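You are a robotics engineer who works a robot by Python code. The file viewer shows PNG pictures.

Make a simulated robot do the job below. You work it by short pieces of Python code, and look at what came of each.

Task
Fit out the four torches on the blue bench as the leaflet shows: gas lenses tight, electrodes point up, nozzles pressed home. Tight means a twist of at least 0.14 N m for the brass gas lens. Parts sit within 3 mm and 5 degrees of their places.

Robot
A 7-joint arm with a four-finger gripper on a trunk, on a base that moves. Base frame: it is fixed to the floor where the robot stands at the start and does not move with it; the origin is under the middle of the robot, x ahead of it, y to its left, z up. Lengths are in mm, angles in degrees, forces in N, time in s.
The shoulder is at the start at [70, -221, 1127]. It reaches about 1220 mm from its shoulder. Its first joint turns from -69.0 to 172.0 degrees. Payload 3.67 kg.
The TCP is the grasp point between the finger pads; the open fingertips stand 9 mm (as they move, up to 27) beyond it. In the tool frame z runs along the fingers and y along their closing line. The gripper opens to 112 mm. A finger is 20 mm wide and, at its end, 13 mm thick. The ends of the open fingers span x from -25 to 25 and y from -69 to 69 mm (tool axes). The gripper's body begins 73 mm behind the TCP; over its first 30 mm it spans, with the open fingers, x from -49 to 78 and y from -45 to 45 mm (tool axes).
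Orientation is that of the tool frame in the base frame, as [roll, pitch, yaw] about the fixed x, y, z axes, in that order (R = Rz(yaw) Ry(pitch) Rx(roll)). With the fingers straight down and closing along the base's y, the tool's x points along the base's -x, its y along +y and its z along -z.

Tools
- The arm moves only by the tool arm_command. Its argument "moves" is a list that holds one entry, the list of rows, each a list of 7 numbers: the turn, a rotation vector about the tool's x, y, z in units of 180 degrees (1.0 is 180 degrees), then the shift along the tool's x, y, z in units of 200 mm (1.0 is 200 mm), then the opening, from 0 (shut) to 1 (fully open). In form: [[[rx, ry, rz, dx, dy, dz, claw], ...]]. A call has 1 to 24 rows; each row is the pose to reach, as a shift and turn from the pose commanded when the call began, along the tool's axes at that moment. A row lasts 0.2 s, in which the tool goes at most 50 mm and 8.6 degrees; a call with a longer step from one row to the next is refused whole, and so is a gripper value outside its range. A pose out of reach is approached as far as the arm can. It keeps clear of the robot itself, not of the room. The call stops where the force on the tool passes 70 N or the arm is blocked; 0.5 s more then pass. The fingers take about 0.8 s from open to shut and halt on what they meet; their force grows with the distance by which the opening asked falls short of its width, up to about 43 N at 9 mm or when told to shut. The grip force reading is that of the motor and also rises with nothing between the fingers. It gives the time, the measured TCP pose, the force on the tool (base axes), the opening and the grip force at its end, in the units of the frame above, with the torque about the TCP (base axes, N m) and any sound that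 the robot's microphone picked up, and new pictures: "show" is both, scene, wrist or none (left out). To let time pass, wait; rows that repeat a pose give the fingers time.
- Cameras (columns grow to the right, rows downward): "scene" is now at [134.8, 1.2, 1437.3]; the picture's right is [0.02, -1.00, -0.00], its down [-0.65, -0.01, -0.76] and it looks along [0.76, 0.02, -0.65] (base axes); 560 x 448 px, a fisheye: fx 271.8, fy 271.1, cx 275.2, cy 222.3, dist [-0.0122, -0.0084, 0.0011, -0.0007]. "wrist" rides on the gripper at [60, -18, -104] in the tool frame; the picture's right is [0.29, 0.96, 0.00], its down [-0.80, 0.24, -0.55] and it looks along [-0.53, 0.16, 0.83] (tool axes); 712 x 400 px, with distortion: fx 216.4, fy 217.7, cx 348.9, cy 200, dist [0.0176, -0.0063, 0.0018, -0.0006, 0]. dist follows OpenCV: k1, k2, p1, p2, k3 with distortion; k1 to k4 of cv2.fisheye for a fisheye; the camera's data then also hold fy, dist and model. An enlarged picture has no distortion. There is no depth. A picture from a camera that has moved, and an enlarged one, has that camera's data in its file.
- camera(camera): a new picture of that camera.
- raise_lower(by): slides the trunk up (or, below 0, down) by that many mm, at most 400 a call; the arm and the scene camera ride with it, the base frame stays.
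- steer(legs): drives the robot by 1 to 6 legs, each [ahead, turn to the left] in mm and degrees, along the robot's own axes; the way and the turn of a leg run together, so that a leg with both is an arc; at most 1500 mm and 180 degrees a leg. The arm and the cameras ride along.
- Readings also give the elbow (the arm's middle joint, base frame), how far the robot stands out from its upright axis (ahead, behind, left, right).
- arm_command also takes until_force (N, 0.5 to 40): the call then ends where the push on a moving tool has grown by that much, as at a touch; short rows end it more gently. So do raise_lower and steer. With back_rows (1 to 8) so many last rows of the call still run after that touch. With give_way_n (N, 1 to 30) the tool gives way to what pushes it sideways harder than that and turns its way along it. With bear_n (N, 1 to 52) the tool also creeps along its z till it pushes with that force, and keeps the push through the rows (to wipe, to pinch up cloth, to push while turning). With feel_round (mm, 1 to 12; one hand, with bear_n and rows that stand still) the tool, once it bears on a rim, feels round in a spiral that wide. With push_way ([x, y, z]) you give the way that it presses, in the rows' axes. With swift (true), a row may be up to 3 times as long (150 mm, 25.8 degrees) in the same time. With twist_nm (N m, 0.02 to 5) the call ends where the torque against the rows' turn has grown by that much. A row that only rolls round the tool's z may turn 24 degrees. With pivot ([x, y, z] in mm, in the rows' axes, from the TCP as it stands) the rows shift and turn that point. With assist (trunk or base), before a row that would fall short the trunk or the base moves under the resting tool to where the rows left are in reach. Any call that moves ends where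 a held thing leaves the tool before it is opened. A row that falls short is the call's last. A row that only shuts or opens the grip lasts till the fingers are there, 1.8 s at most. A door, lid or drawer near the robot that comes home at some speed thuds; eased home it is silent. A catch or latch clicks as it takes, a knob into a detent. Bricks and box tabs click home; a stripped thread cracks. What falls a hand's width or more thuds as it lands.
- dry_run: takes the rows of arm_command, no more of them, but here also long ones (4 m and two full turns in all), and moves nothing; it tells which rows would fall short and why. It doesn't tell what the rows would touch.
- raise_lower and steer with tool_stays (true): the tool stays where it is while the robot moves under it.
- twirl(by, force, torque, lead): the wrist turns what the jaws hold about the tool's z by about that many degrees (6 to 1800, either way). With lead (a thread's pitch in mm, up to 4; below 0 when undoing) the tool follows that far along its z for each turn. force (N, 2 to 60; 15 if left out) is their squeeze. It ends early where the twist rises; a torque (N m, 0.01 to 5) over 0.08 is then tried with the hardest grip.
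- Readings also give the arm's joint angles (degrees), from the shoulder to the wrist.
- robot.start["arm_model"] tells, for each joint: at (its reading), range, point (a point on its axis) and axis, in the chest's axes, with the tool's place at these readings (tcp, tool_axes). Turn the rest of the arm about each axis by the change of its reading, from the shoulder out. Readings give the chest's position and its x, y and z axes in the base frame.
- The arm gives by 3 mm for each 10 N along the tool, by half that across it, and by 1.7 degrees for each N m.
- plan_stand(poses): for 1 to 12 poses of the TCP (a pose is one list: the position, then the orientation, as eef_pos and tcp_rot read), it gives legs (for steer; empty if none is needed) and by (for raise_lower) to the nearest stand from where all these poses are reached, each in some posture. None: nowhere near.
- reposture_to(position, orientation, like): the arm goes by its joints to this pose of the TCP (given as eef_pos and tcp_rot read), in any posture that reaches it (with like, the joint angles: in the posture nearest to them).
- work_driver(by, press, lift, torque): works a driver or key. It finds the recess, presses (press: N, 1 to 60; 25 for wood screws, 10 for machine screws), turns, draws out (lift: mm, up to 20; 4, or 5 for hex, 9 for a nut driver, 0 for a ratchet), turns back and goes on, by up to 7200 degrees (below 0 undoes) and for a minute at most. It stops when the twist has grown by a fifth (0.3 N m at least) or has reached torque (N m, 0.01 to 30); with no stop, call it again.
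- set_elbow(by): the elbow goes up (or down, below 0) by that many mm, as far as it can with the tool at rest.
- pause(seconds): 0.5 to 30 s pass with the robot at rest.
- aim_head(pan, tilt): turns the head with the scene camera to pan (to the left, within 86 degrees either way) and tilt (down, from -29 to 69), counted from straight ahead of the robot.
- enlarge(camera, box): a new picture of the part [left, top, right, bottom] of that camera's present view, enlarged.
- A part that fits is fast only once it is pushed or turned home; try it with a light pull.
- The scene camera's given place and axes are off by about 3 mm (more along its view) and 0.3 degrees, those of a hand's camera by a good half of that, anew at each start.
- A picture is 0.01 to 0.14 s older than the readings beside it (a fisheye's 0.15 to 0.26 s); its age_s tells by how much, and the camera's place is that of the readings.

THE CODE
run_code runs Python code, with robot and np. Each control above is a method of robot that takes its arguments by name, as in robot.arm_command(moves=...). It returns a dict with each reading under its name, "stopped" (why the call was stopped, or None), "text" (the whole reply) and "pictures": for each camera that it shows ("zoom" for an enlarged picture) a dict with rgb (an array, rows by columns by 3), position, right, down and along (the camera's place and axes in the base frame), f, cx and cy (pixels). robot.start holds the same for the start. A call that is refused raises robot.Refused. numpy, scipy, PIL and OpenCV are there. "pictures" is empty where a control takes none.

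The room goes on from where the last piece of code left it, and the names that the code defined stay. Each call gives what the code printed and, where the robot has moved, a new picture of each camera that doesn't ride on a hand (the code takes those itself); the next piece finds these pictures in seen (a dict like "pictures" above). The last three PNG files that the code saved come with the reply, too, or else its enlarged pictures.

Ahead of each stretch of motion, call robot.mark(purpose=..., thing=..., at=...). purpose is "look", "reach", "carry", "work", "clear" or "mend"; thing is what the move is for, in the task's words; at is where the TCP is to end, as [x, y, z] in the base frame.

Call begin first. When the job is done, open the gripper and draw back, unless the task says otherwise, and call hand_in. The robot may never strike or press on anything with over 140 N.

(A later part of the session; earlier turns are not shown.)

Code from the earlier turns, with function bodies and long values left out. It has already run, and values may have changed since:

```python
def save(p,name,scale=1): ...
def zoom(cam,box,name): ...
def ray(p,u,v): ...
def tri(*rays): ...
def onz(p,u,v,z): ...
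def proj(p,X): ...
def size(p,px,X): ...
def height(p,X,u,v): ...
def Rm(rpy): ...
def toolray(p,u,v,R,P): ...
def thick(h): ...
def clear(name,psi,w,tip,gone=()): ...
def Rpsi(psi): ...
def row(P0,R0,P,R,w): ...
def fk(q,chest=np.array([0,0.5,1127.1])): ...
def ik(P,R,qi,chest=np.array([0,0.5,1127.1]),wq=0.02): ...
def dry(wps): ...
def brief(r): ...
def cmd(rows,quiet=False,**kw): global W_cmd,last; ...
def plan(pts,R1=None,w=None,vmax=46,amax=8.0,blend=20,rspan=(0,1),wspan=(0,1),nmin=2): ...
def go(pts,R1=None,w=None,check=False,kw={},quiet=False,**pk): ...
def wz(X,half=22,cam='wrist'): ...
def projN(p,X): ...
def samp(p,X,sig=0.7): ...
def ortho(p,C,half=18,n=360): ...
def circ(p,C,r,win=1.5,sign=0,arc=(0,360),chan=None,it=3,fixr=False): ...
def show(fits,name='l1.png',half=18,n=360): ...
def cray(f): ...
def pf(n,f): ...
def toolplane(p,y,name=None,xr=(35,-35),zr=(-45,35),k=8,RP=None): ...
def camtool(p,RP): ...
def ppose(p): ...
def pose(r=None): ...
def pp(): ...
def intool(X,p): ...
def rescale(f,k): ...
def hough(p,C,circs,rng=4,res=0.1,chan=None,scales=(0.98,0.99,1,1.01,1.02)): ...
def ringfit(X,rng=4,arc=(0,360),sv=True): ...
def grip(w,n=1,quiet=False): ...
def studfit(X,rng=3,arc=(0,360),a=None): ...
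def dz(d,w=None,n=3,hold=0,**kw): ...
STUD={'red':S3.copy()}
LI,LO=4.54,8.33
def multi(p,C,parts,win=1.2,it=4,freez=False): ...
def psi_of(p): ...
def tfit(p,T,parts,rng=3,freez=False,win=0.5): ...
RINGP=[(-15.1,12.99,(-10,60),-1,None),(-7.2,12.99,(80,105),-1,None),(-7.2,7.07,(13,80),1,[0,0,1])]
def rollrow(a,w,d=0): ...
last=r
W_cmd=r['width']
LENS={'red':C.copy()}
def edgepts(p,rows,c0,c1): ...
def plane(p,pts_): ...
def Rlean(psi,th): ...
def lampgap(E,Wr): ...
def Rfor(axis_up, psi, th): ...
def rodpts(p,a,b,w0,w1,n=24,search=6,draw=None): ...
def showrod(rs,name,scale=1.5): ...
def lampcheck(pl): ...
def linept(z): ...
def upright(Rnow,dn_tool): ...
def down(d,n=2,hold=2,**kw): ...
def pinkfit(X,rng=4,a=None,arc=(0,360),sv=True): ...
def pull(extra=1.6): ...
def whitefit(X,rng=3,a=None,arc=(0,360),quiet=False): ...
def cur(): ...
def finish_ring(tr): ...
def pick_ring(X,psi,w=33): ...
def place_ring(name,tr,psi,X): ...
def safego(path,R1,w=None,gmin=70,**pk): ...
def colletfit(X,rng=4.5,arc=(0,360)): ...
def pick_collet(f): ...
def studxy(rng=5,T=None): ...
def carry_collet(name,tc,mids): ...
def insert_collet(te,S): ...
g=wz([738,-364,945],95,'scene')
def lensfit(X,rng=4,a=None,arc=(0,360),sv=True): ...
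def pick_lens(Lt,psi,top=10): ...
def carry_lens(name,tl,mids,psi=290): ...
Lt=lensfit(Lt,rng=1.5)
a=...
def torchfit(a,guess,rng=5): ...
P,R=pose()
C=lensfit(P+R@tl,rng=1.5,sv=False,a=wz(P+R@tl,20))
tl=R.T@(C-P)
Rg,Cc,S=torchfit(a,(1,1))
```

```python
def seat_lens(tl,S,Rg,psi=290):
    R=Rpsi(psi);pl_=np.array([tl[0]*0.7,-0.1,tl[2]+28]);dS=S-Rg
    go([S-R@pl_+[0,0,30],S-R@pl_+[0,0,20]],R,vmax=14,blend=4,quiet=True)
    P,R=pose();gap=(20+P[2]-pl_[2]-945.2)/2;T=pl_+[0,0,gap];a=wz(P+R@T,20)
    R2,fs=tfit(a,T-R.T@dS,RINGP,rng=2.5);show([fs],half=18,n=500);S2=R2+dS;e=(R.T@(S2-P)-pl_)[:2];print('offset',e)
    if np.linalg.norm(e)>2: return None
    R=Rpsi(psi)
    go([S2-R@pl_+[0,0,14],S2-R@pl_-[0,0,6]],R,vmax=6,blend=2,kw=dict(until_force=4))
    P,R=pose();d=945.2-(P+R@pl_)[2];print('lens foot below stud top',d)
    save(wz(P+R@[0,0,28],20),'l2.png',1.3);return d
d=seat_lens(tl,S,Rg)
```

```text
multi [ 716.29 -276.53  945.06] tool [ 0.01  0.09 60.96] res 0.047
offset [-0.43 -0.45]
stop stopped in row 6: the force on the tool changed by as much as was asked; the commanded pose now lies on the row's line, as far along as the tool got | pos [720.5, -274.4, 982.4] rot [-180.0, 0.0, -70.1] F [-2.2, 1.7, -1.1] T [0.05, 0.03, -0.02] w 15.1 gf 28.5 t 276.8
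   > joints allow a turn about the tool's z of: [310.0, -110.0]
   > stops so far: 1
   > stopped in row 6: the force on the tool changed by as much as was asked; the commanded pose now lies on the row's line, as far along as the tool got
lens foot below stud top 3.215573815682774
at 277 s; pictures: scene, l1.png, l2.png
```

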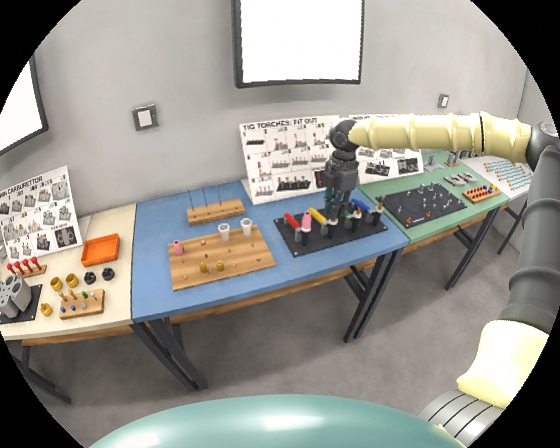

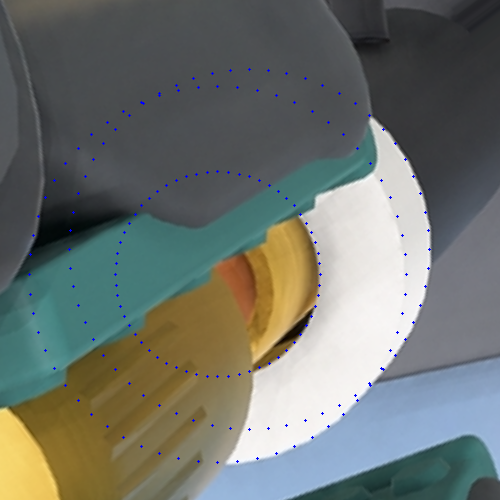

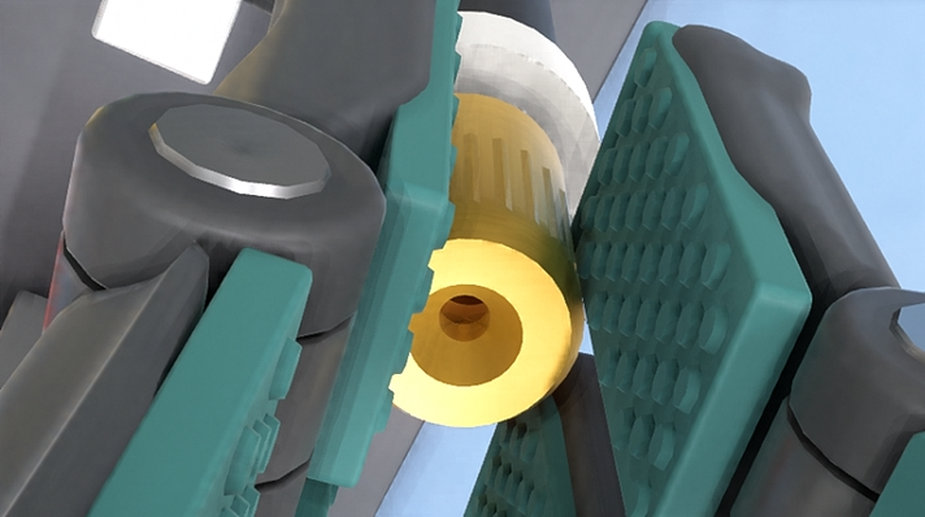

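```python
def angs_for(A):
    n=int(np.ceil((A-8-16-10)/23.5));mid=(A-34)/n
    return np.cumsum([8,16]+[mid]*n+[10])
def ease():
    P,R=pose();F=np.array(last.get('mean force',last['contact_force']));F=np.array(last['contact_force']);t=R.T@np.array([F[0],F[1],0])*0.15
    return t if np.linalg.norm(t)>0.25 else np.zeros(3)
def fwd(A,w,tw=0.1,bear=3.5):
    t=ease();rows=[[0,0,float(a/180),t[0]/200,t[1]/200,0,w/112] for a in angs_for(A)]
    r=cmd(rows,bear_n=bear,twist_nm=tw);P,R=pose();print('z',P[2]);return r
def back(A,w=13):
    Fz=max(last['contact_force'][2],0);up=-Fz*0.42/200
    rows=[[0,0,0,0,0,0,25/112]]+[[0,0,float(-a/180),0,0,up,25/112] for a in angs_for(A)]
    r=cmd(rows,quiet=True);assert not r['stopped']
    P,R=pose();C=lensfit(P+R@[0,0,P[2]-968.5],rng=3,sv=False);t=R.T@(C-P)
    sh=[t[0]/200,t[1]/200] if np.hypot(t[0],t[1])>0.7 else [0,0]
    r=cmd([[0,0,0,*sh,0,20/112],[0,0,0,*sh,0,w/112],[0,0,0,*sh,0,w/112]] if sh!=[0,0] else [[0,0,0,0,0,0,w/112]]);return C
robot.mark(purpose='work',thing='screw the brass gas lens onto the yellow torch',at=[720,-276,979])
P,R=pose();print('z',P[2])
r=fwd(300,8)
if not r['stopped']:
    C=back(300,12.5);r=fwd(300,12.5)
P,R=pose();save(wz(P+R@[0,0,28],20),'l2.png',1.3)
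```

```text
z 983.0880090666744
stop None | pos [718.6, -274.3, 981.6] rot [-179.8, 0.0, -10.4] F [-1.5, -3.5, 3.3] T [-0.03, -0.01, 0.02] w 15.1 gf 28.7 t 281.3
   > joints allow a turn about the tool's z of: [10.0, -360.0]
   > stops so far: 1
z 983.0859520589718
lens top [ 716.29 -275.67  968.97] in tool [ 0.8   0.04 12.86] r 4.54 8.33 res 0.01 0.01
stop None | pos [719.6, -274.3, 982.9] rot [179.9, 0.1, -69.8] F [-1.2, 0.6, 0.2] T [-0.02, 0.02, 0.02] w 15.6 gf 13.1 t 286.9
   > mean force: [-1.88, -0.05, -0.05]
   > joints allow a turn about the tool's z of: [310.0, -110.0]
   > stops so far: 1
stop None | pos [718.6, -275.4, 981.3] rot [180.0, 0.0, -10.2] F [-1.3, -1.1, 2.2] T [0.03, 0.01, 0.04] w 15.6 gf 12.2 t 291.5
   > joints allow a turn about the tool's z of: [0.0, -360.0]
   > stops so far: 1
z 981.2101500758467
at 291 s; pictures: scene, l1.png, l2.png
```

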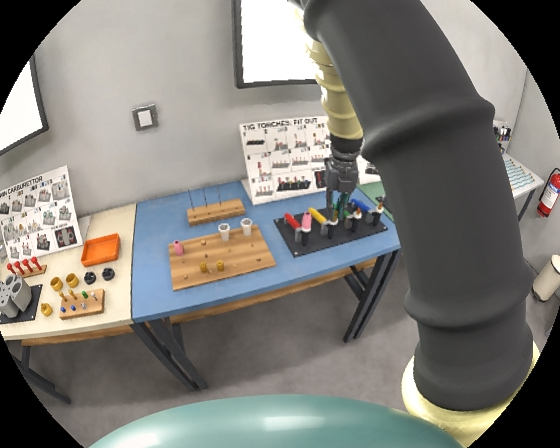

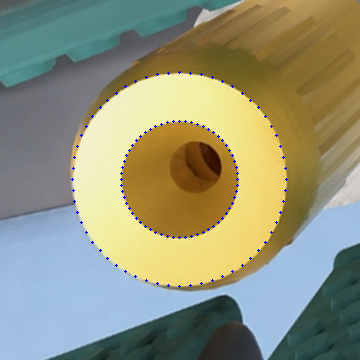

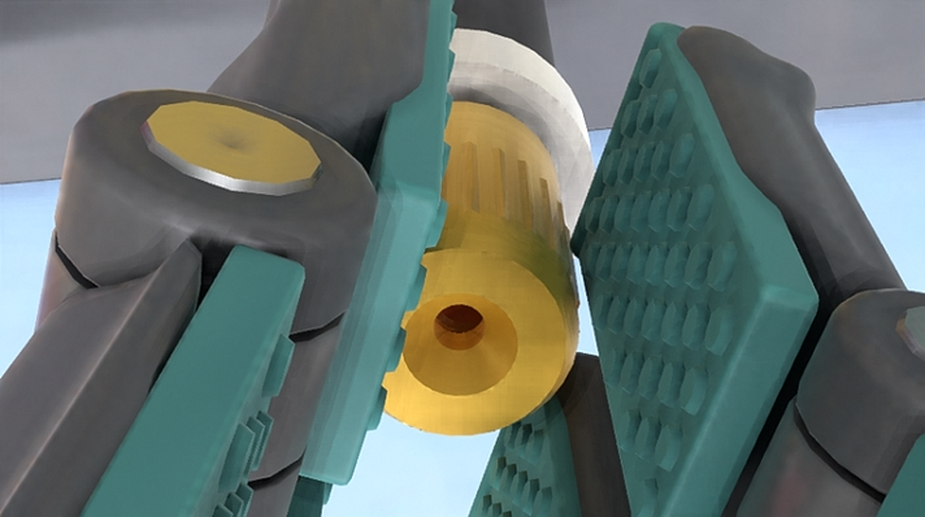

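```python
def tighten(n=3):
    global last,W_cmd
    for i in range(n):
        r=robot.twirl(by=900,force=15,torque=0.2,lead=1.25);last=r;W_cmd=r['width'];brief(r)
        P,R=pose();C=lensfit(P+R@[0,0,P[2]-966.6],rng=3)
        if r['stopped']: break
    return r,C
C=back(300,12.5);r=fwd(300,12.5)
r,C=tighten(2)
g=wz([720,-276,940],22,'scene');save(g,'l3.png',1.2)
```

```text
lens top [ 717.25 -275.02  968.69] in tool [-0.07  0.54 12.46] r 4.54 8.33 res 0.01 0.01
stop None | pos [720.3, -273.7, 980.2] rot [179.8, 0.0, -70.1] F [-1.8, 1.7, 1.2] T [0.06, 0.02, -0.02] w 15.2 gf 11.2 t 295.9
   > mean force: [-0.71, 1.09, 0.33]
   > joints allow a turn about the tool's z of: [300.0, -110.0]
   > stops so far: 1
stop None | pos [719.6, -274.1, 978.7] rot [-179.8, 0.2, -10.2] F [-0.9, 0.1, 2.8] T [0.07, 0.04, 0.01] w 14.6 gf 10.3 t 300.4
   > joints allow a turn about the tool's z of: [0.0, -360.0]
   > stops so far: 1
z 979.7342871657518
stop the twist at the wrist rose to the torque asked for | pos [720.2, -274.2, 975.1] rot [179.9, -0.5, 162.9] F [0.9, 0.0, -0.8] T [-0.02, 0.01, -0.01] w 23.4 gf 0.0 t 351.6
   > mean force: [-0.43, 0.23, 0.01]
   > stops so far: 1
   > fingers rolled: 525.0
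   > strokes: 6
   > stopped: the twist at the wrist rose to the torque asked for
lens top [ 719.01 -272.73  966.23] in tool [0.71 0.29 8.93] r 4.54 8.33 res 0.01 0.01
at 352 s; pictures: scene, l1.png, l2.png, l3.png
```

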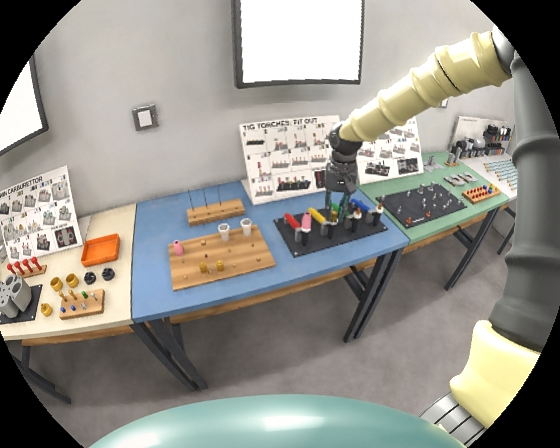

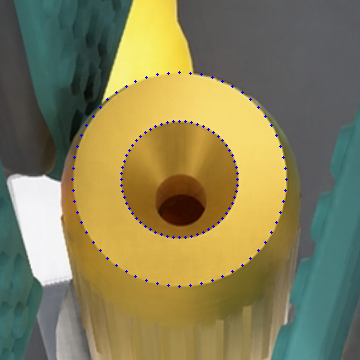

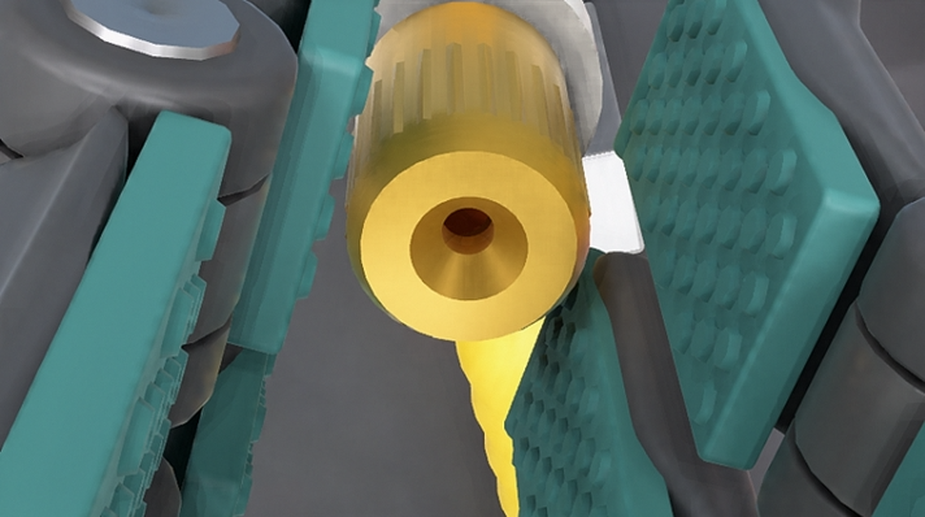

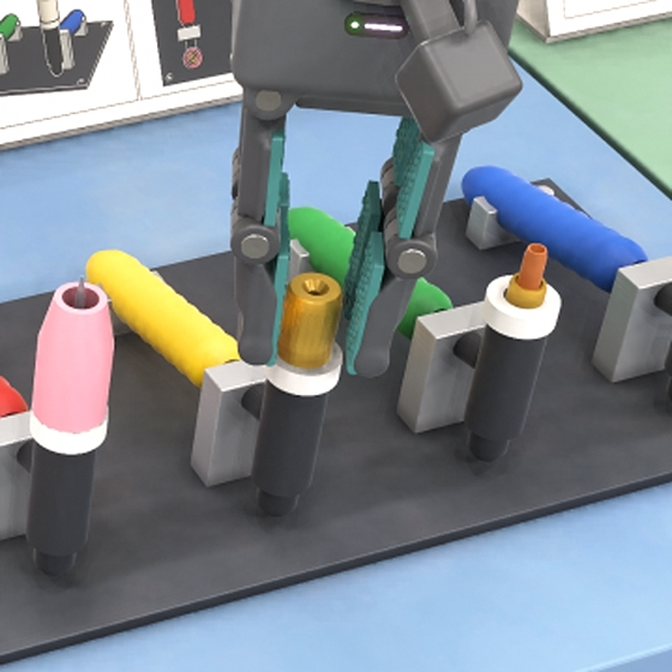

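```python
LENS['yel']=np.array([719.8,-275.5,966.4])
robot.mark(purpose='reach',thing='brass gas lens for the green torch',at=[644,65,899])
P,R=pose();R=Rpsi(185)
r=safego([P+[0,0,66],[690,-150,1040],[644,65,985],[644,65,948]],R,28,blend=24,rspan=(0.15,0.9),wspan=(0.15,0.6))
Lt=lensfit([643.5,65.5,887.3],rng=5.5)
```

```text
lamp gap 220
stop None | pos [642.7, 63.6, 947.8] rot [-180.0, 0.2, -175.1] F [-0.4, 0.8, 0.8] T [0.02, -0.03, -0.02] w 27.7 gf 0.1 t 354.5
   > joints allow a turn about the tool's z of: [70.0, -250.0]
   > stops so far: 1
camTCP [641.92  64.74 948.11] [-179.95    0.12 -175.14]
lens top [640.58  67.21 888.54] in tool [ 1.26  2.63 59.57] r 4.54 8.37 res 0.01 0.05
at 354 s; pictures: scene, l1.png, l2.png
```

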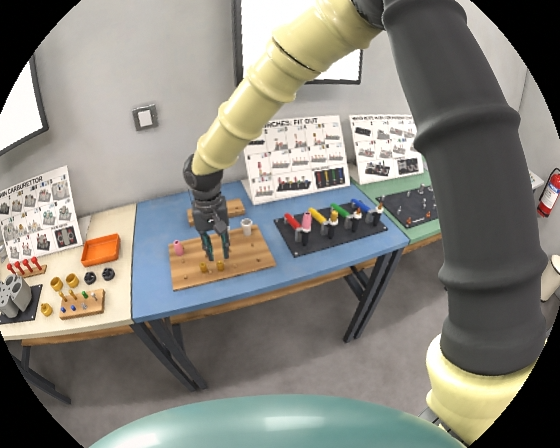

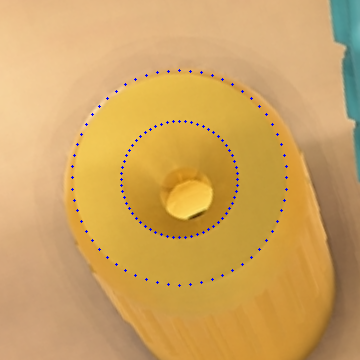

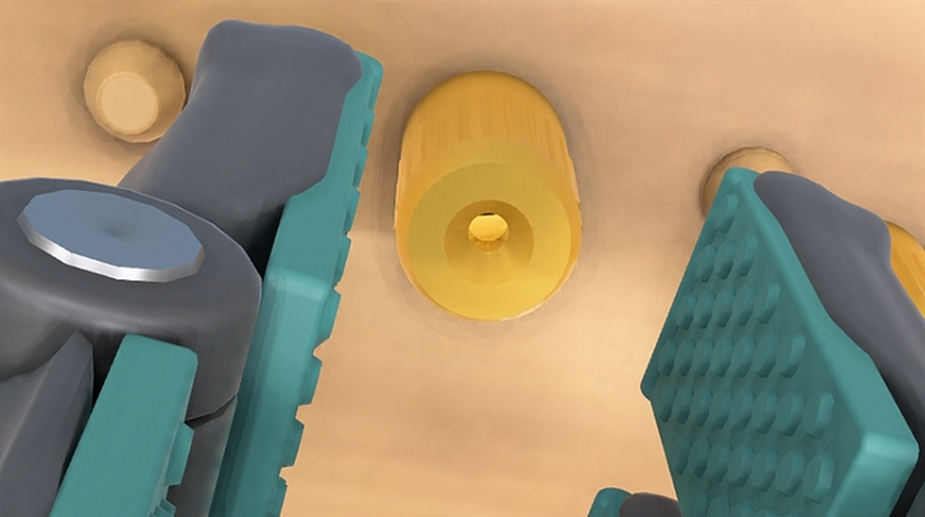

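```python
tl=pick_lens(Lt,185,12);print(tl)
if tl is not None:
    robot.mark(purpose='carry',thing='brass gas lens onto the green torch',at=[738,-364,984])
    a=carry_lens('grn',tl,[[650,-110,1042],[672,-250,1045]])
    P,R=pose();C=lensfit(P+R@tl,rng=1.5,sv=False);tl=R.T@(C-P)
    Rg,Cc,S=torchfit(a,(3,3),rng=6)
```

```text
stop None | pos [641.6, 66.3, 899.8] rot [-180.0, 0.0, -174.6] F [0.3, 0.4, 0.5] T [0.0, -0.05, -0.02] w 27.7 gf 0.1 t 355.7
   > joints allow a turn about the tool's z of: [60.0, -250.0]
   > stops so far: 1
lens top [640.32  67.37 889.18] in tool [-0.75 -0.54 13.02] r 4.54 8.33 res 0.01 0.03
stop None | pos [641.8, 66.2, 899.4] rot [-180.0, 0.0, -174.6] F [1.0, 0.4, -0.1] T [0.02, 0.01, -0.02] w 15.2 gf 30.8 t 356.2
   > mean force: [0.0, 0.09, 0.2]
   > joints allow a turn about the tool's z of: [60.0, -250.0]
   > stops so far: 1
lens top [639.02  67.38 889.4 ] in tool [ 0.72 -0.28 12.49] r 4.53 8.34 res 0.02 0.03
[ 0.72 -0.28 12.49]
lamp gap 220
stop None | pos [741.4, -361.2, 1027.3] rot [179.5, 0.0, -70.1] F [0.1, 0.6, 0.1] T [-0.02, -0.02, 0.01] w 15.2 gf 26.0 t 360.0
   > joints allow a turn about the tool's z of: [320.0, -100.0]
   > stops so far: 1
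camTCP [ 737.74 -362.99 1026.97] [179.57   0.11 -70.22]
[138.5, 46.2, 34.3, 100.4, -60.3, -71.0, -76.8]
lens top [ 737.96 -363.36 1014.05] in tool [ 0.44 -0.17 12.91] r 4.54 8.33 res 0.01 0.03
multi [ 734.82 -363.98  945.22] tool [ 0.1   2.47 81.77] res 0.047
multi [ 735.83 -365.53  945.22] tool [ 1.9   2.05 81.76] res 0.016
multi [ 734.67 -364.51  945.22] tool [ 0.55  2.8  81.77] res 0.058
at 360 s; pictures: scene, l2.png, l1.png
```

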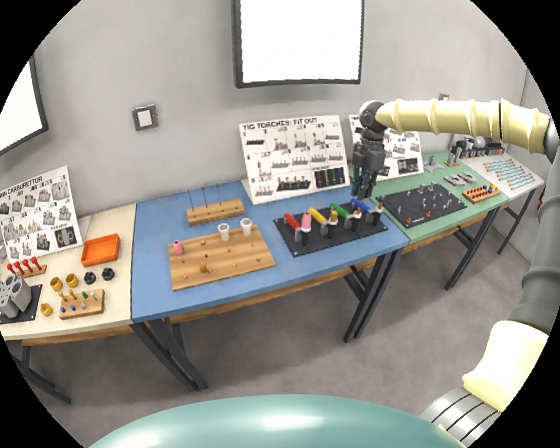

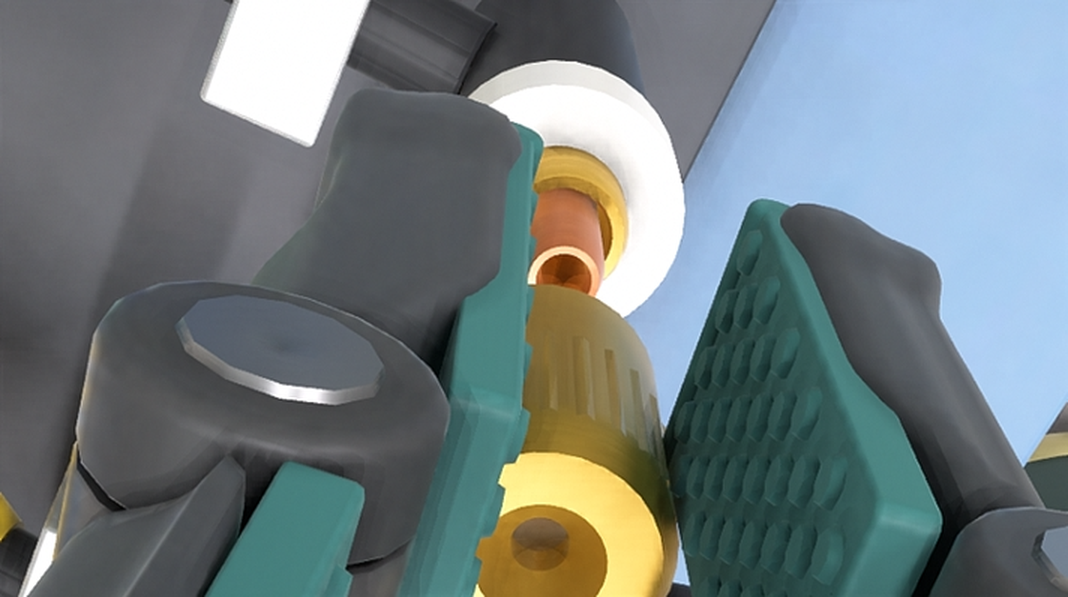

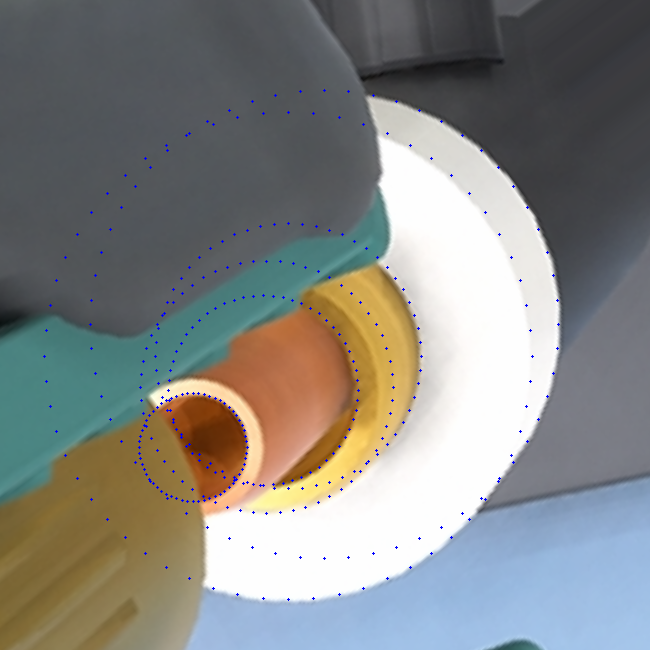

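```python
d=seat_lens(tl,S,Rg)
if d is not None and 1.2<d<4.5:
    robot.mark(purpose='work',thing='screw the brass gas lens onto the green torch',at=[738,-364,979])
    P,R=pose();print('z',P[2])
    r=fwd(305,8)
    if not r['stopped']:
        C=back(305,12.5);r=fwd(305,12.5)
    P,R=pose();save(wz(P+R@[0,0,28],20),'l2.png',1.3)
```

```text
multi [ 735.15 -363.33  945.52] tool [-0.58 -0.62 61.23] res 0.040
offset [-0.45 -0.19]
stop stopped in row 6: the force on the tool changed by as much as was asked; the commanded pose now lies on the row's line, as far along as the tool got | pos [738.2, -362.7, 983.5] rot [-180.0, 0.3, -70.3] F [-0.5, -0.8, -1.6] T [-0.03, 0.05, -0.04] w 15.2 gf 25.6 t 362.9
   > joints allow a turn about the tool's z of: [320.0, -100.0]
   > stops so far: 1
   > stopped in row 6: the force on the tool changed by as much as was asked; the commanded pose now lies on the row's line, as far along as the tool got
lens foot below stud top 2.7076324020439415
z 983.406239054132
stop None | pos [737.2, -362.6, 981.7] rot [-179.9, -0.4, -15.4] F [-1.5, -1.5, 2.8] T [0.06, 0.0, -0.01] w 15.2 gf 25.7 t 367.6
   > joints allow a turn about the tool's z of: [20.0, -360.0]
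   > stops so far: 1
z 982.7552297445316
lens top [ 735.1  -363.25  969.06] in tool [ 0.91  0.36 13.19] r 4.54 8.33 res 0.01 0.02
stop None | pos [737.4, -363.1, 983.4] rot [180.0, 0.1, -69.9] F [-0.8, -0.5, 0.1] T [0.01, -0.02, 0.02] w 16.3 gf 11.9 t 372.7
   > mean force: [-0.4, 0.19, 0.1]
   > joints allow a turn about the tool's z of: [320.0, -100.0]
   > stops so far: 1
stop None | pos [737.4, -363.3, 981.1] rot [-179.6, -0.1, -15.6] F [-2.4, 1.8, 3.6] T [-0.01, 0.06, -0.01] w 15.5 gf 12.3 t 377.4
   > joints allow a turn about the tool's z of: [20.0, -360.0]
   > stops so far: 1
z 979.9160931694128
at 377 s; pictures: scene, l1.png, l2.png
```

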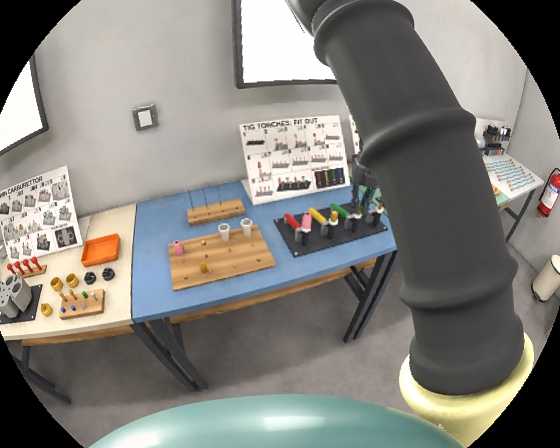

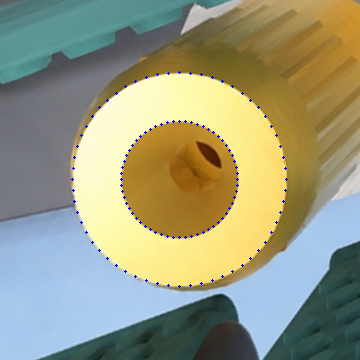

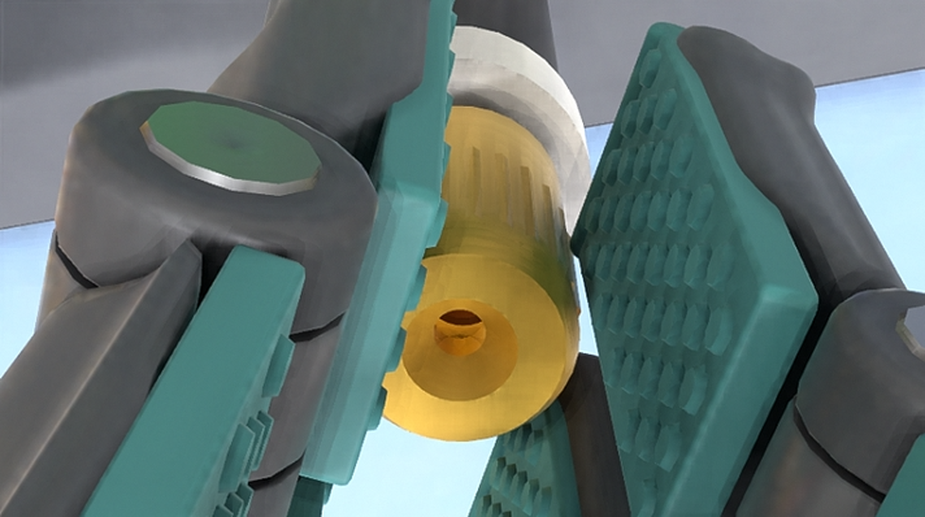

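```python
C=back(305,12.5);r=fwd(305,12.5)
if not r['stopped']:
    C=back(305,12.5);r=fwd(270,12.5)
r,C=tighten(2)
g=wz([738,-364,940],22,'scene');save(g,'l3.png',1.2)
```

```text
lens top [ 735.05 -363.25  968.44] in tool [-0.52  0.03 11.77] r 4.54 8.33 res 0.01 0.01
stop None | pos [738.2, -363.3, 980.0] rot [180.0, 0.2, -69.9] F [-3.1, 0.1, -0.1] T [0.01, 0.08, 0.0] w 16.1 gf 13.8 t 382.2
   > mean force: [-2.32, 0.84, 0.03]
   > joints allow a turn about the tool's z of: [320.0, -100.0]
   > stops so far: 1
stop None | pos [737.2, -362.5, 977.7] rot [-179.8, -0.3, -15.2] F [-2.4, 0.1, 2.1] T [0.06, 0.01, 0.0] w 14.7 gf 10.0 t 386.9
   > joints allow a turn about the tool's z of: [0.0, -360.0]
   > stops so far: 1
z 977.1341651107507
lens top [ 735.38 -364.22  967.48] in tool [ 0.09 -0.77  9.07] r 4.54 8.33 res 0.01 0.01
stop None | pos [739.0, -363.0, 975.9] rot [-180.0, 0.0, -70.2] F [-1.6, -0.5, 1.2] T [0.06, 0.0, -0.04] w 15.6 gf 12.2 t 392.1
   > mean force: [-1.87, -0.62, 0.48]
   > joints allow a turn about the tool's z of: [310.0, -100.0]
   > stops so far: 1
stop None | pos [738.5, -361.9, 975.4] rot [-180.0, -0.5, 19.6] F [-1.1, 2.9, 2.9] T [-0.03, 0.04, 0.03] w 15.6 gf 11.1 t 396.2
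   > joints allow a turn about the tool's z of: [20.0, -360.0]
   > stops so far: 1
z 975.0679906906313
stop the twist at the wrist rose to the torque asked for | pos [738.5, -362.1, 975.2] rot [179.6, -0.1, 158.4] F [0.8, 0.2, 0.2] T [-0.01, -0.04, 0.01] w 23.7 gf 0.0 t 428.0
   > mean force: [-0.1, 0.09, 0.03]
   > stops so far: 1
   > fingers rolled: 260.0
   > strokes: 4
   > stopped: the twist at the wrist rose to the torque asked for
lens top [ 738.51 -361.74  964.33] in tool [ 0.4  -0.55  8.66] r 4.55 8.32 res 0.01 0.01
at 428 s; pictures: scene, l1.png, l2.png, l3.png
```

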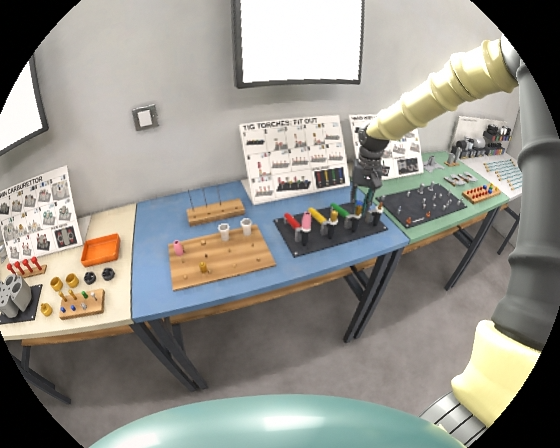

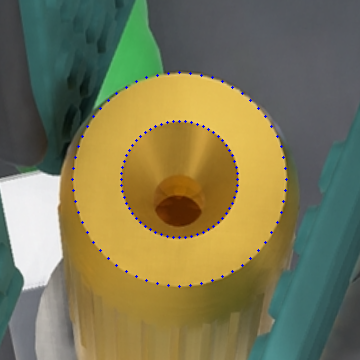

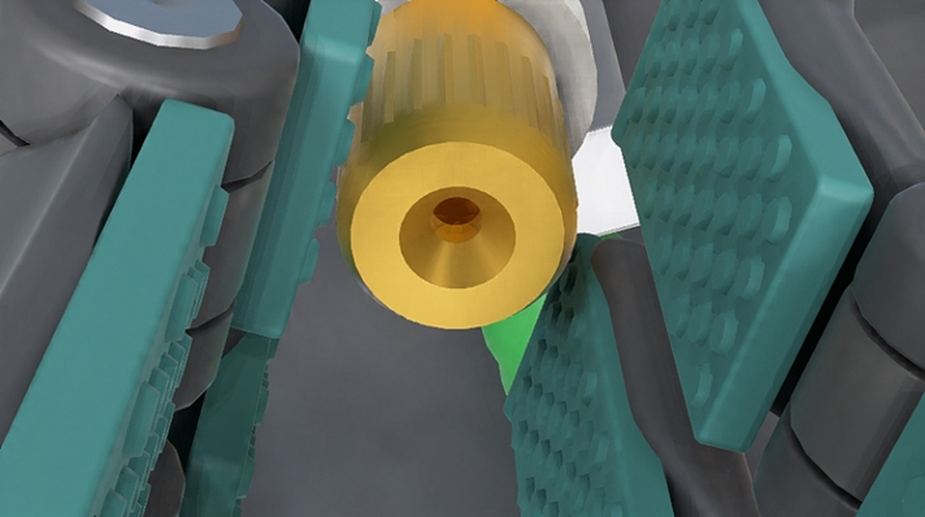

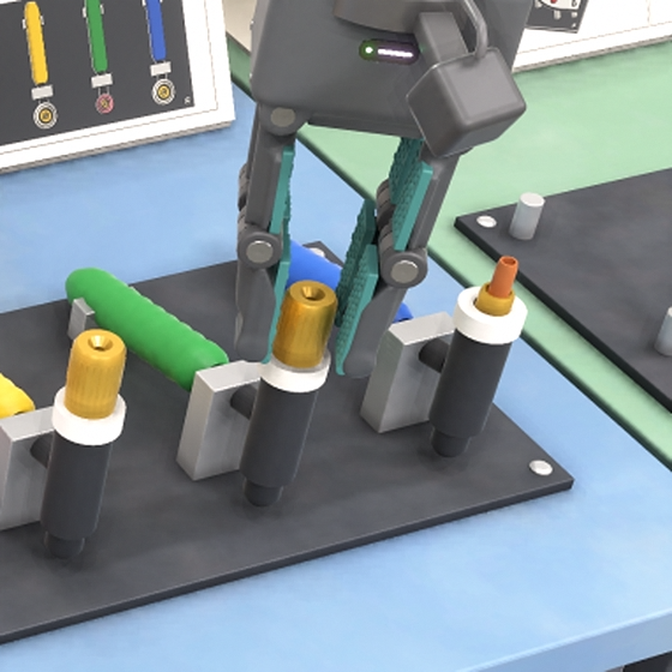

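```python
LENS['grn']=np.array([738.2,-363.3,966.4])
robot.mark(purpose='reach',thing='brass gas lens for the blue torch',at=[641,114,899])
P,R=pose();R=Rpsi(185)
r=safego([P+[0,0,45],[712,-260,1040],[685,-140,1040],[641,114,985],[641,114,948]],R,28,blend=24,rspan=(0.15,0.9),wspan=(0.15,0.6))
Lt=lensfit([640.5,115,887.5],rng=5.5)
```

```text
lamp gap 225
stop None | pos [639.3, 112.8, 949.4] rot [180.0, 0.3, -175.0] F [-0.2, -0.1, -0.7] T [0.04, 0.01, 0.02] w 27.7 gf 0.0 t 431.2
   > joints allow a turn about the tool's z of: [30.0, -250.0]
   > stops so far: 1
camTCP [638.73 114.91 949.63] [ 179.86    0.17 -175.03]
lens top [640.46 116.94 888.22] in tool [-1.71  1.72 61.42] r 4.54 8.42 res 0.01 0.04
at 431 s; pictures: scene, l1.png, l2.png
```

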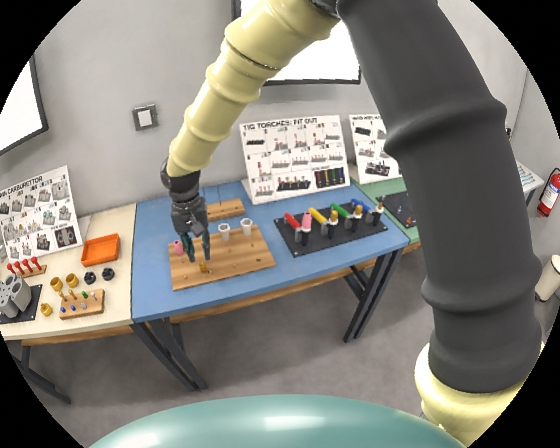

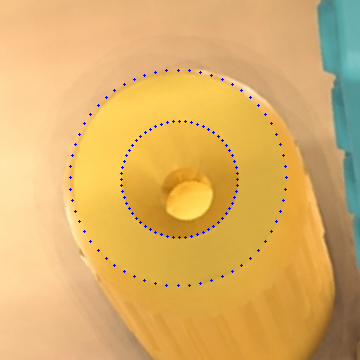

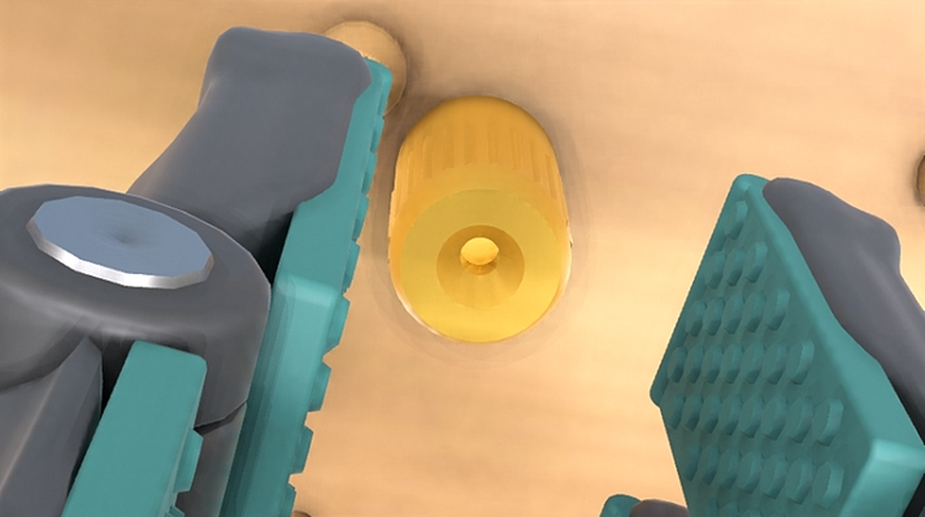

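```python
tl=pick_lens(Lt,185,12.5);print(tl)
if tl is not None:
    robot.mark(purpose='carry',thing='brass gas lens onto the blue torch',at=[757,-452,984])
    a=carry_lens('blu',tl,[[648,-110,1042],[675,-270,1045]])
    P,R=pose();C=lensfit(P+R@tl,rng=1.5,sv=False);tl=R.T@(C-P)
    Rg,Cc,S=torchfit(a,(2,3),rng=6)
```

```text
stop None | pos [640.5, 114.4, 902.0] rot [180.0, 0.0, -174.9] F [0.3, 0.0, 1.0] T [0.01, 0.0, -0.01] w 27.7 gf 0.1 t 432.4
   > joints allow a turn about the tool's z of: [20.0, -250.0]
   > stops so far: 1
lens top [639.76 115.76 887.84] in tool [-0.43 -0.68 14.21] r 4.54 8.33 res 0.01 0.02
stop None | pos [640.7, 114.4, 901.7] rot [180.0, 0.0, -174.9] F [-0.4, -1.1, -0.2] T [0.03, 0.03, 0.02] w 15.1 gf 31.0 t 432.9
   > mean force: [0.38, 0.22, 0.27]
   > joints allow a turn about the tool's z of: [20.0, -250.0]
   > stops so far: 1
lens top [639.34 116.22 887.9 ] in tool [ 0.15 -0.16 13.95] r 4.53 8.34 res 0.01 0.03
[ 0.15 -0.16 13.95]
lamp gap 221
stop None | pos [760.4, -448.9, 1032.1] rot [179.5, 0.0, -70.0] F [0.2, 0.3, -1.0] T [0.0, -0.03, -0.02] w 15.1 gf 25.5 t 436.9
   > joints allow a turn about the tool's z of: [340.0, -90.0]
   > stops so far: 1
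camTCP [ 756.82 -451.23 1031.54] [179.49   0.05 -70.09]
[140.2, 48.2, 28.9, 93.6, -58.7, -72.1, -87.1]
lens top [ 756.82 -451.22 1017.36] in tool [-0.   -0.13 14.18] r 4.54 8.33 res 0.01 0.02
multi [ 752.11 -452.42  945.23] tool [-0.4   4.05 86.35] res 0.035
multi [ 753.03 -454.2   945.23] tool [ 1.58  3.8  86.35] res 0.012
multi [ 752.53 -453.14  945.23] tool [ 0.41  3.9  86.35] res 0.059
at 437 s; pictures: scene, l2.png, l1.png
```

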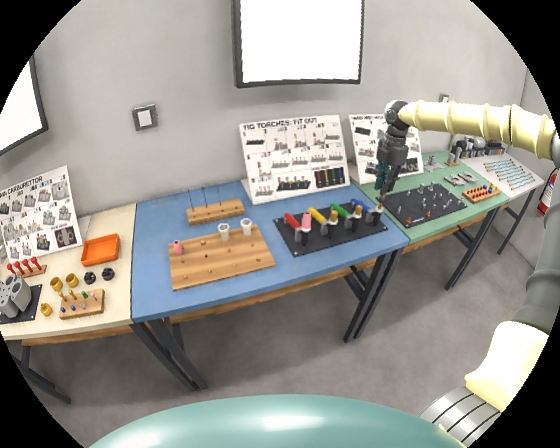

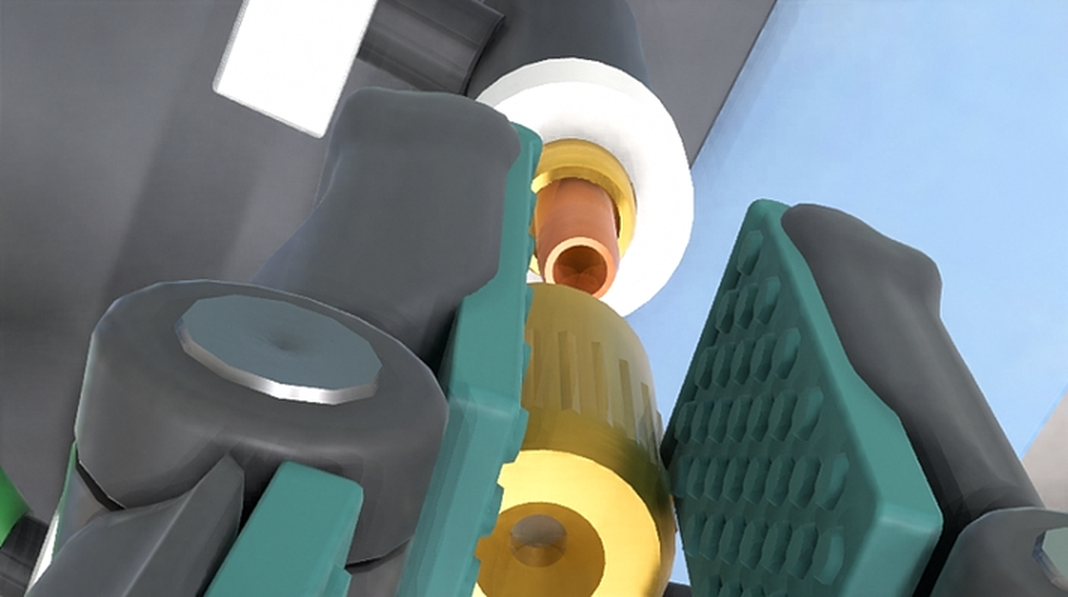

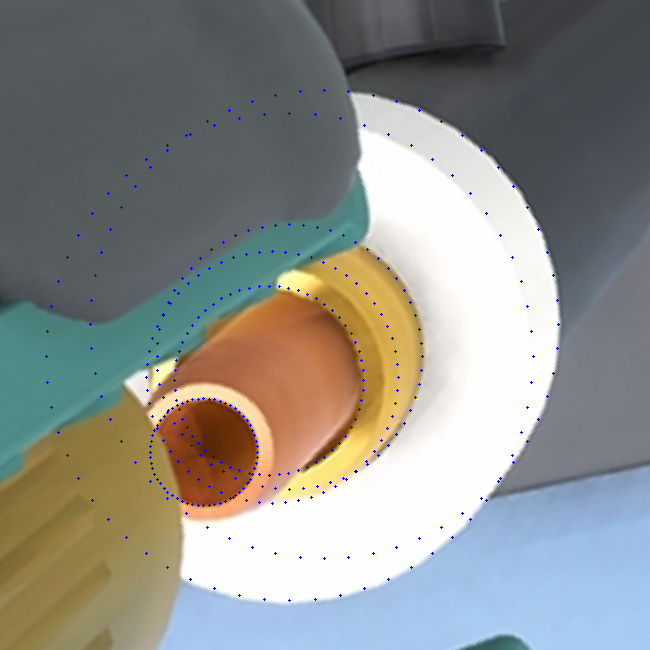

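```python
d=seat_lens(tl,S,Rg)
if d is not None and 1.2<d<4.5:
    robot.mark(purpose='work',thing='screw the brass gas lens onto the blue torch',at=[757,-452,979])
    P,R=pose();print('z',P[2])
    r=fwd(310,8)
    if not r['stopped']:
        C=back(310,12.5);r=fwd(310,12.5)
    P,R=pose();save(wz(P+R@[0,0,28],20),'l2.png',1.3)
```

```text
multi [ 752.52 -450.73  945.22] tool [-1.19  0.08 62.2 ] res 0.026
offset [-0.38  0.02]
stop stopped in row 6: the force on the tool changed by as much as was asked; the commanded pose now lies on the row's line, as far along as the tool got | pos [757.1, -451.7, 984.9] rot [-179.8, 0.1, -69.9] F [-2.5, -0.2, -1.7] T [-0.06, 0.02, -0.01] w 15.1 gf 25.8 t 440.1
   > joints allow a turn about the tool's z of: [340.0, -90.0]
   > stops so far: 1
   > stopped in row 6: the force on the tool changed by as much as was asked; the commanded pose now lies on the row's line, as far along as the tool got
lens foot below stud top 2.011039971423884
z 985.3716603456386
stop None | pos [755.8, -451.2, 983.1] rot [-179.6, -0.2, -20.2] F [0.3, 3.0, 0.8] T [-0.05, 0.1, 0.0] w 15.1 gf 25.3 t 444.8
   > joints allow a turn about the tool's z of: [30.0, -360.0]
   > stops so far: 1
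z 982.4683115803505
lens top [ 754.24 -452.47  968.77] in tool [ 0.19  0.15 12.93] r 4.54 8.33 res 0.01 0.01
stop None | pos [756.1, -450.1, 982.2] rot [-179.7, 0.0, -69.9] F [-1.0, -0.2, 1.1] T [0.02, 0.0, 0.03] w 15.0 gf 11.1 t 449.6
   > mean force: [-0.18, 0.05, 0.24]
   > joints allow a turn about the tool's z of: [340.0, -90.0]
   > stops so far: 1
stop None | pos [755.4, -450.5, 980.2] rot [-179.7, -0.2, -20.0] F [-1.2, 1.8, 2.4] T [0.05, 0.03, -0.01] w 15.0 gf 10.5 t 454.3
   > joints allow a turn about the tool's z of: [30.0, -360.0]
   > stops so far: 1
z 980.8550880830057
at 454 s; pictures: scene, l1.png, l2.png
```

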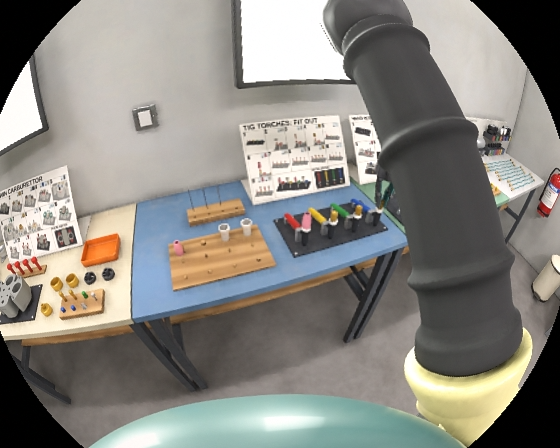

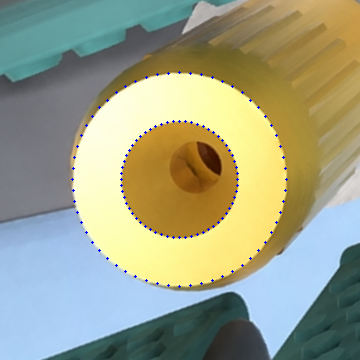

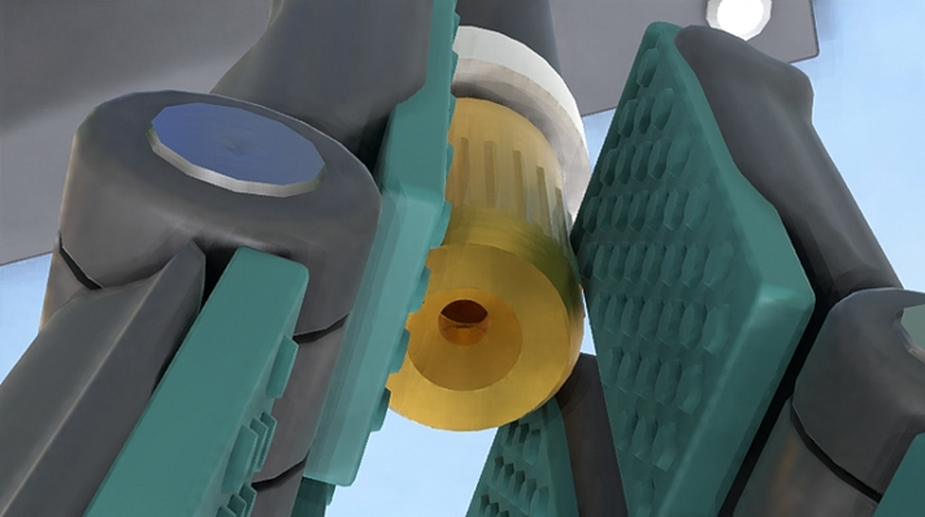

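```python
C=back(310,12.5);r=fwd(310,12.5)
if not r['stopped']:
    C=back(310,12.5);r=fwd(270,12.5)
r,C=tighten(2)
g=wz([738,-364,940],95,'scene');save(g,'l3.png',1.5)
```

```text
lens top [ 753.5  -451.88  968.01] in tool [-0.06  0.16 11.92] r 4.54 8.33 res 0.01 0.01
stop None | pos [756.5, -450.8, 980.9] rot [-179.8, 0.1, -69.8] F [1.2, 0.4, 0.1] T [0.01, -0.05, 0.01] w 15.9 gf 10.8 t 458.8
   > mean force: [0.78, 0.14, 0.09]
   > joints allow a turn about the tool's z of: [340.0, -90.0]
   > stops so far: 1
stop None | pos [757.6, -451.8, 978.8] rot [-179.6, -0.4, -20.0] F [-0.1, 2.1, 1.0] T [0.01, 0.06, 0.03] w 15.6 gf 10.2 t 463.4
   > joints allow a turn about the tool's z of: [30.0, -360.0]
   > stops so far: 1
z 979.7475436508075
lens top [ 753.43 -451.07  968.03] in tool [-0.4  -0.29 10.84] r 4.53 8.34 res 0.01 0.01
stop None | pos [756.4, -450.4, 977.3] rot [-179.5, 0.2, -69.7] F [-0.8, 2.6, 0.4] T [0.04, 0.02, 0.03] w 15.1 gf 11.6 t 468.1
   > mean force: [0.37, 0.01, 0.14]
   > joints allow a turn about the tool's z of: [340.0, -90.0]
   > stops so far: 1
stop None | pos [756.1, -450.0, 976.0] rot [180.0, -0.5, 19.8] F [-1.9, 3.0, 2.7] T [0.02, 0.07, 0.01] w 14.7 gf 9.5 t 472.4
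   > joints allow a turn about the tool's z of: [70.0, -360.0]
   > stops so far: 1
z 976.4327942512672
stop the twist at the wrist rose to the torque asked for | pos [755.6, -450.5, 976.5] rot [179.6, -0.2, 125.6] F [0.9, 0.3, 0.2] T [0.0, 0.0, -0.01] w 23.3 gf 0.1 t 500.4
   > mean force: [-0.26, -0.34, 0.38]
   > stops so far: 1
   > fingers rolled: 233.0
   > strokes: 4
   > stopped: the twist at the wrist rose to the torque asked for
lens top [ 756.68 -451.2   967.37] in tool [ 0.29 -0.07  8.84] r 4.54 8.33 res 0.01 0.02
at 500 s; pictures: scene, l1.png, l2.png, l3.png
```

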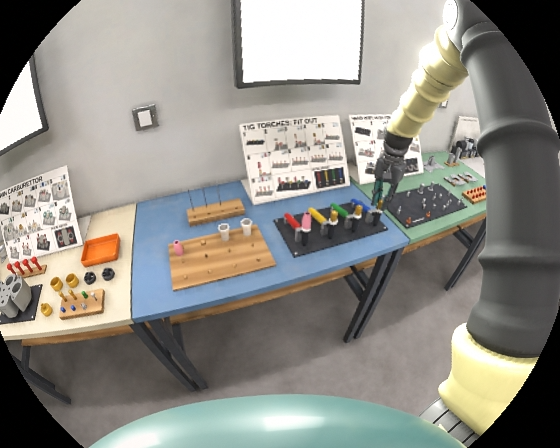

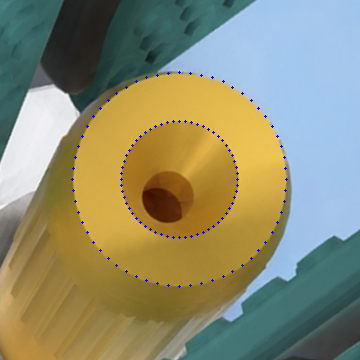

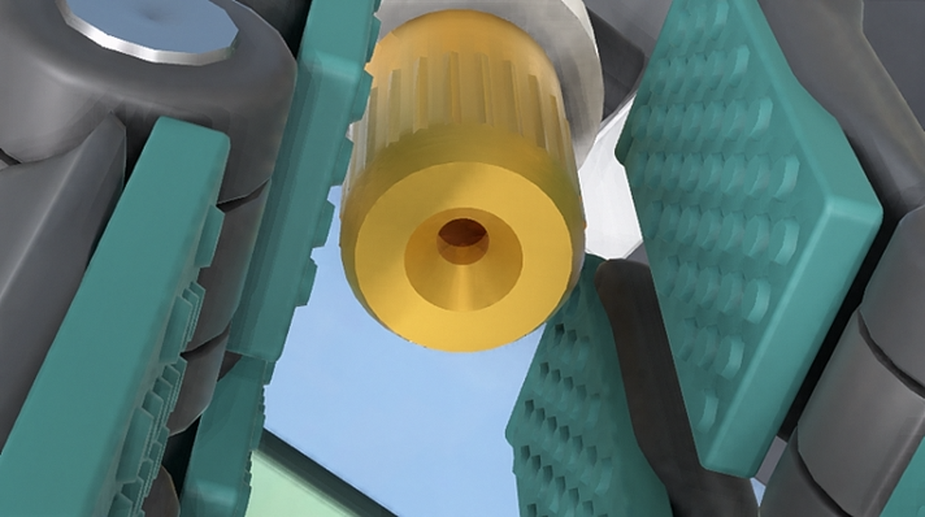

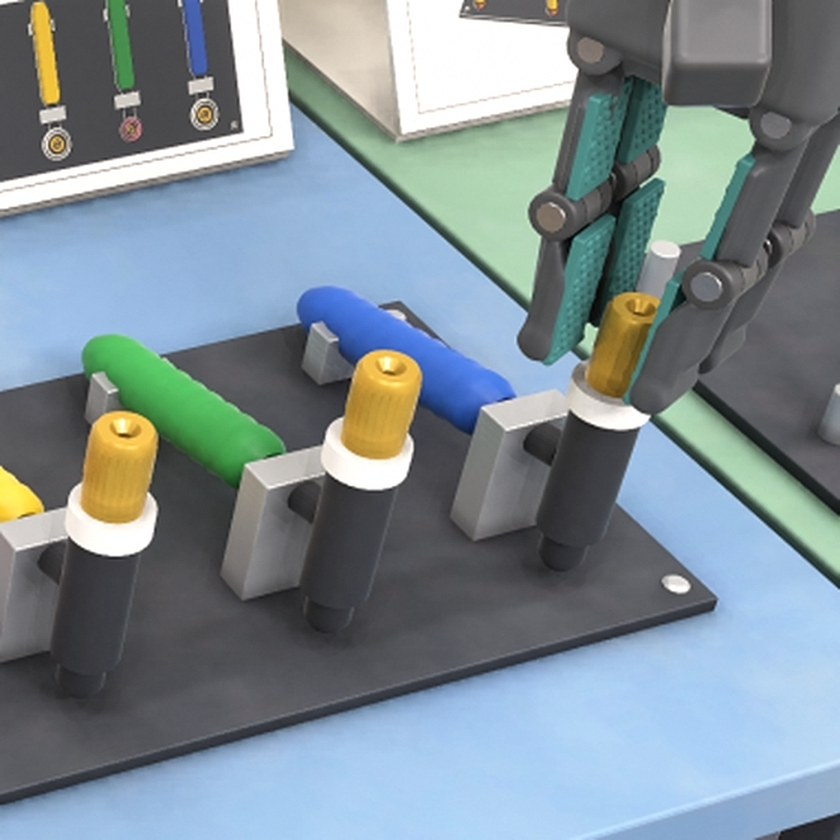

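```python
LENS['blu']=np.array([756.6,-451.4,966.4])
gE=wz([922,122,918],50,'scene');save(gE,'l1.png',1.8)
for X in ([932.5,72.5,868.5],[922.7,121.6,868.5],[912.7,170.7,868.5]):
    print(proj(gE,X)*1.8,proj(gE,np.array(X)+[1.5,4.5,96.5])*1.8)
```

```text
[736.34 627.1 ] [673.9  341.67]
[564.06 661.21] [488.87 374.07]
[387.07 696.66] [298.41 407.81]
at 500 s; pictures: l1.png
```

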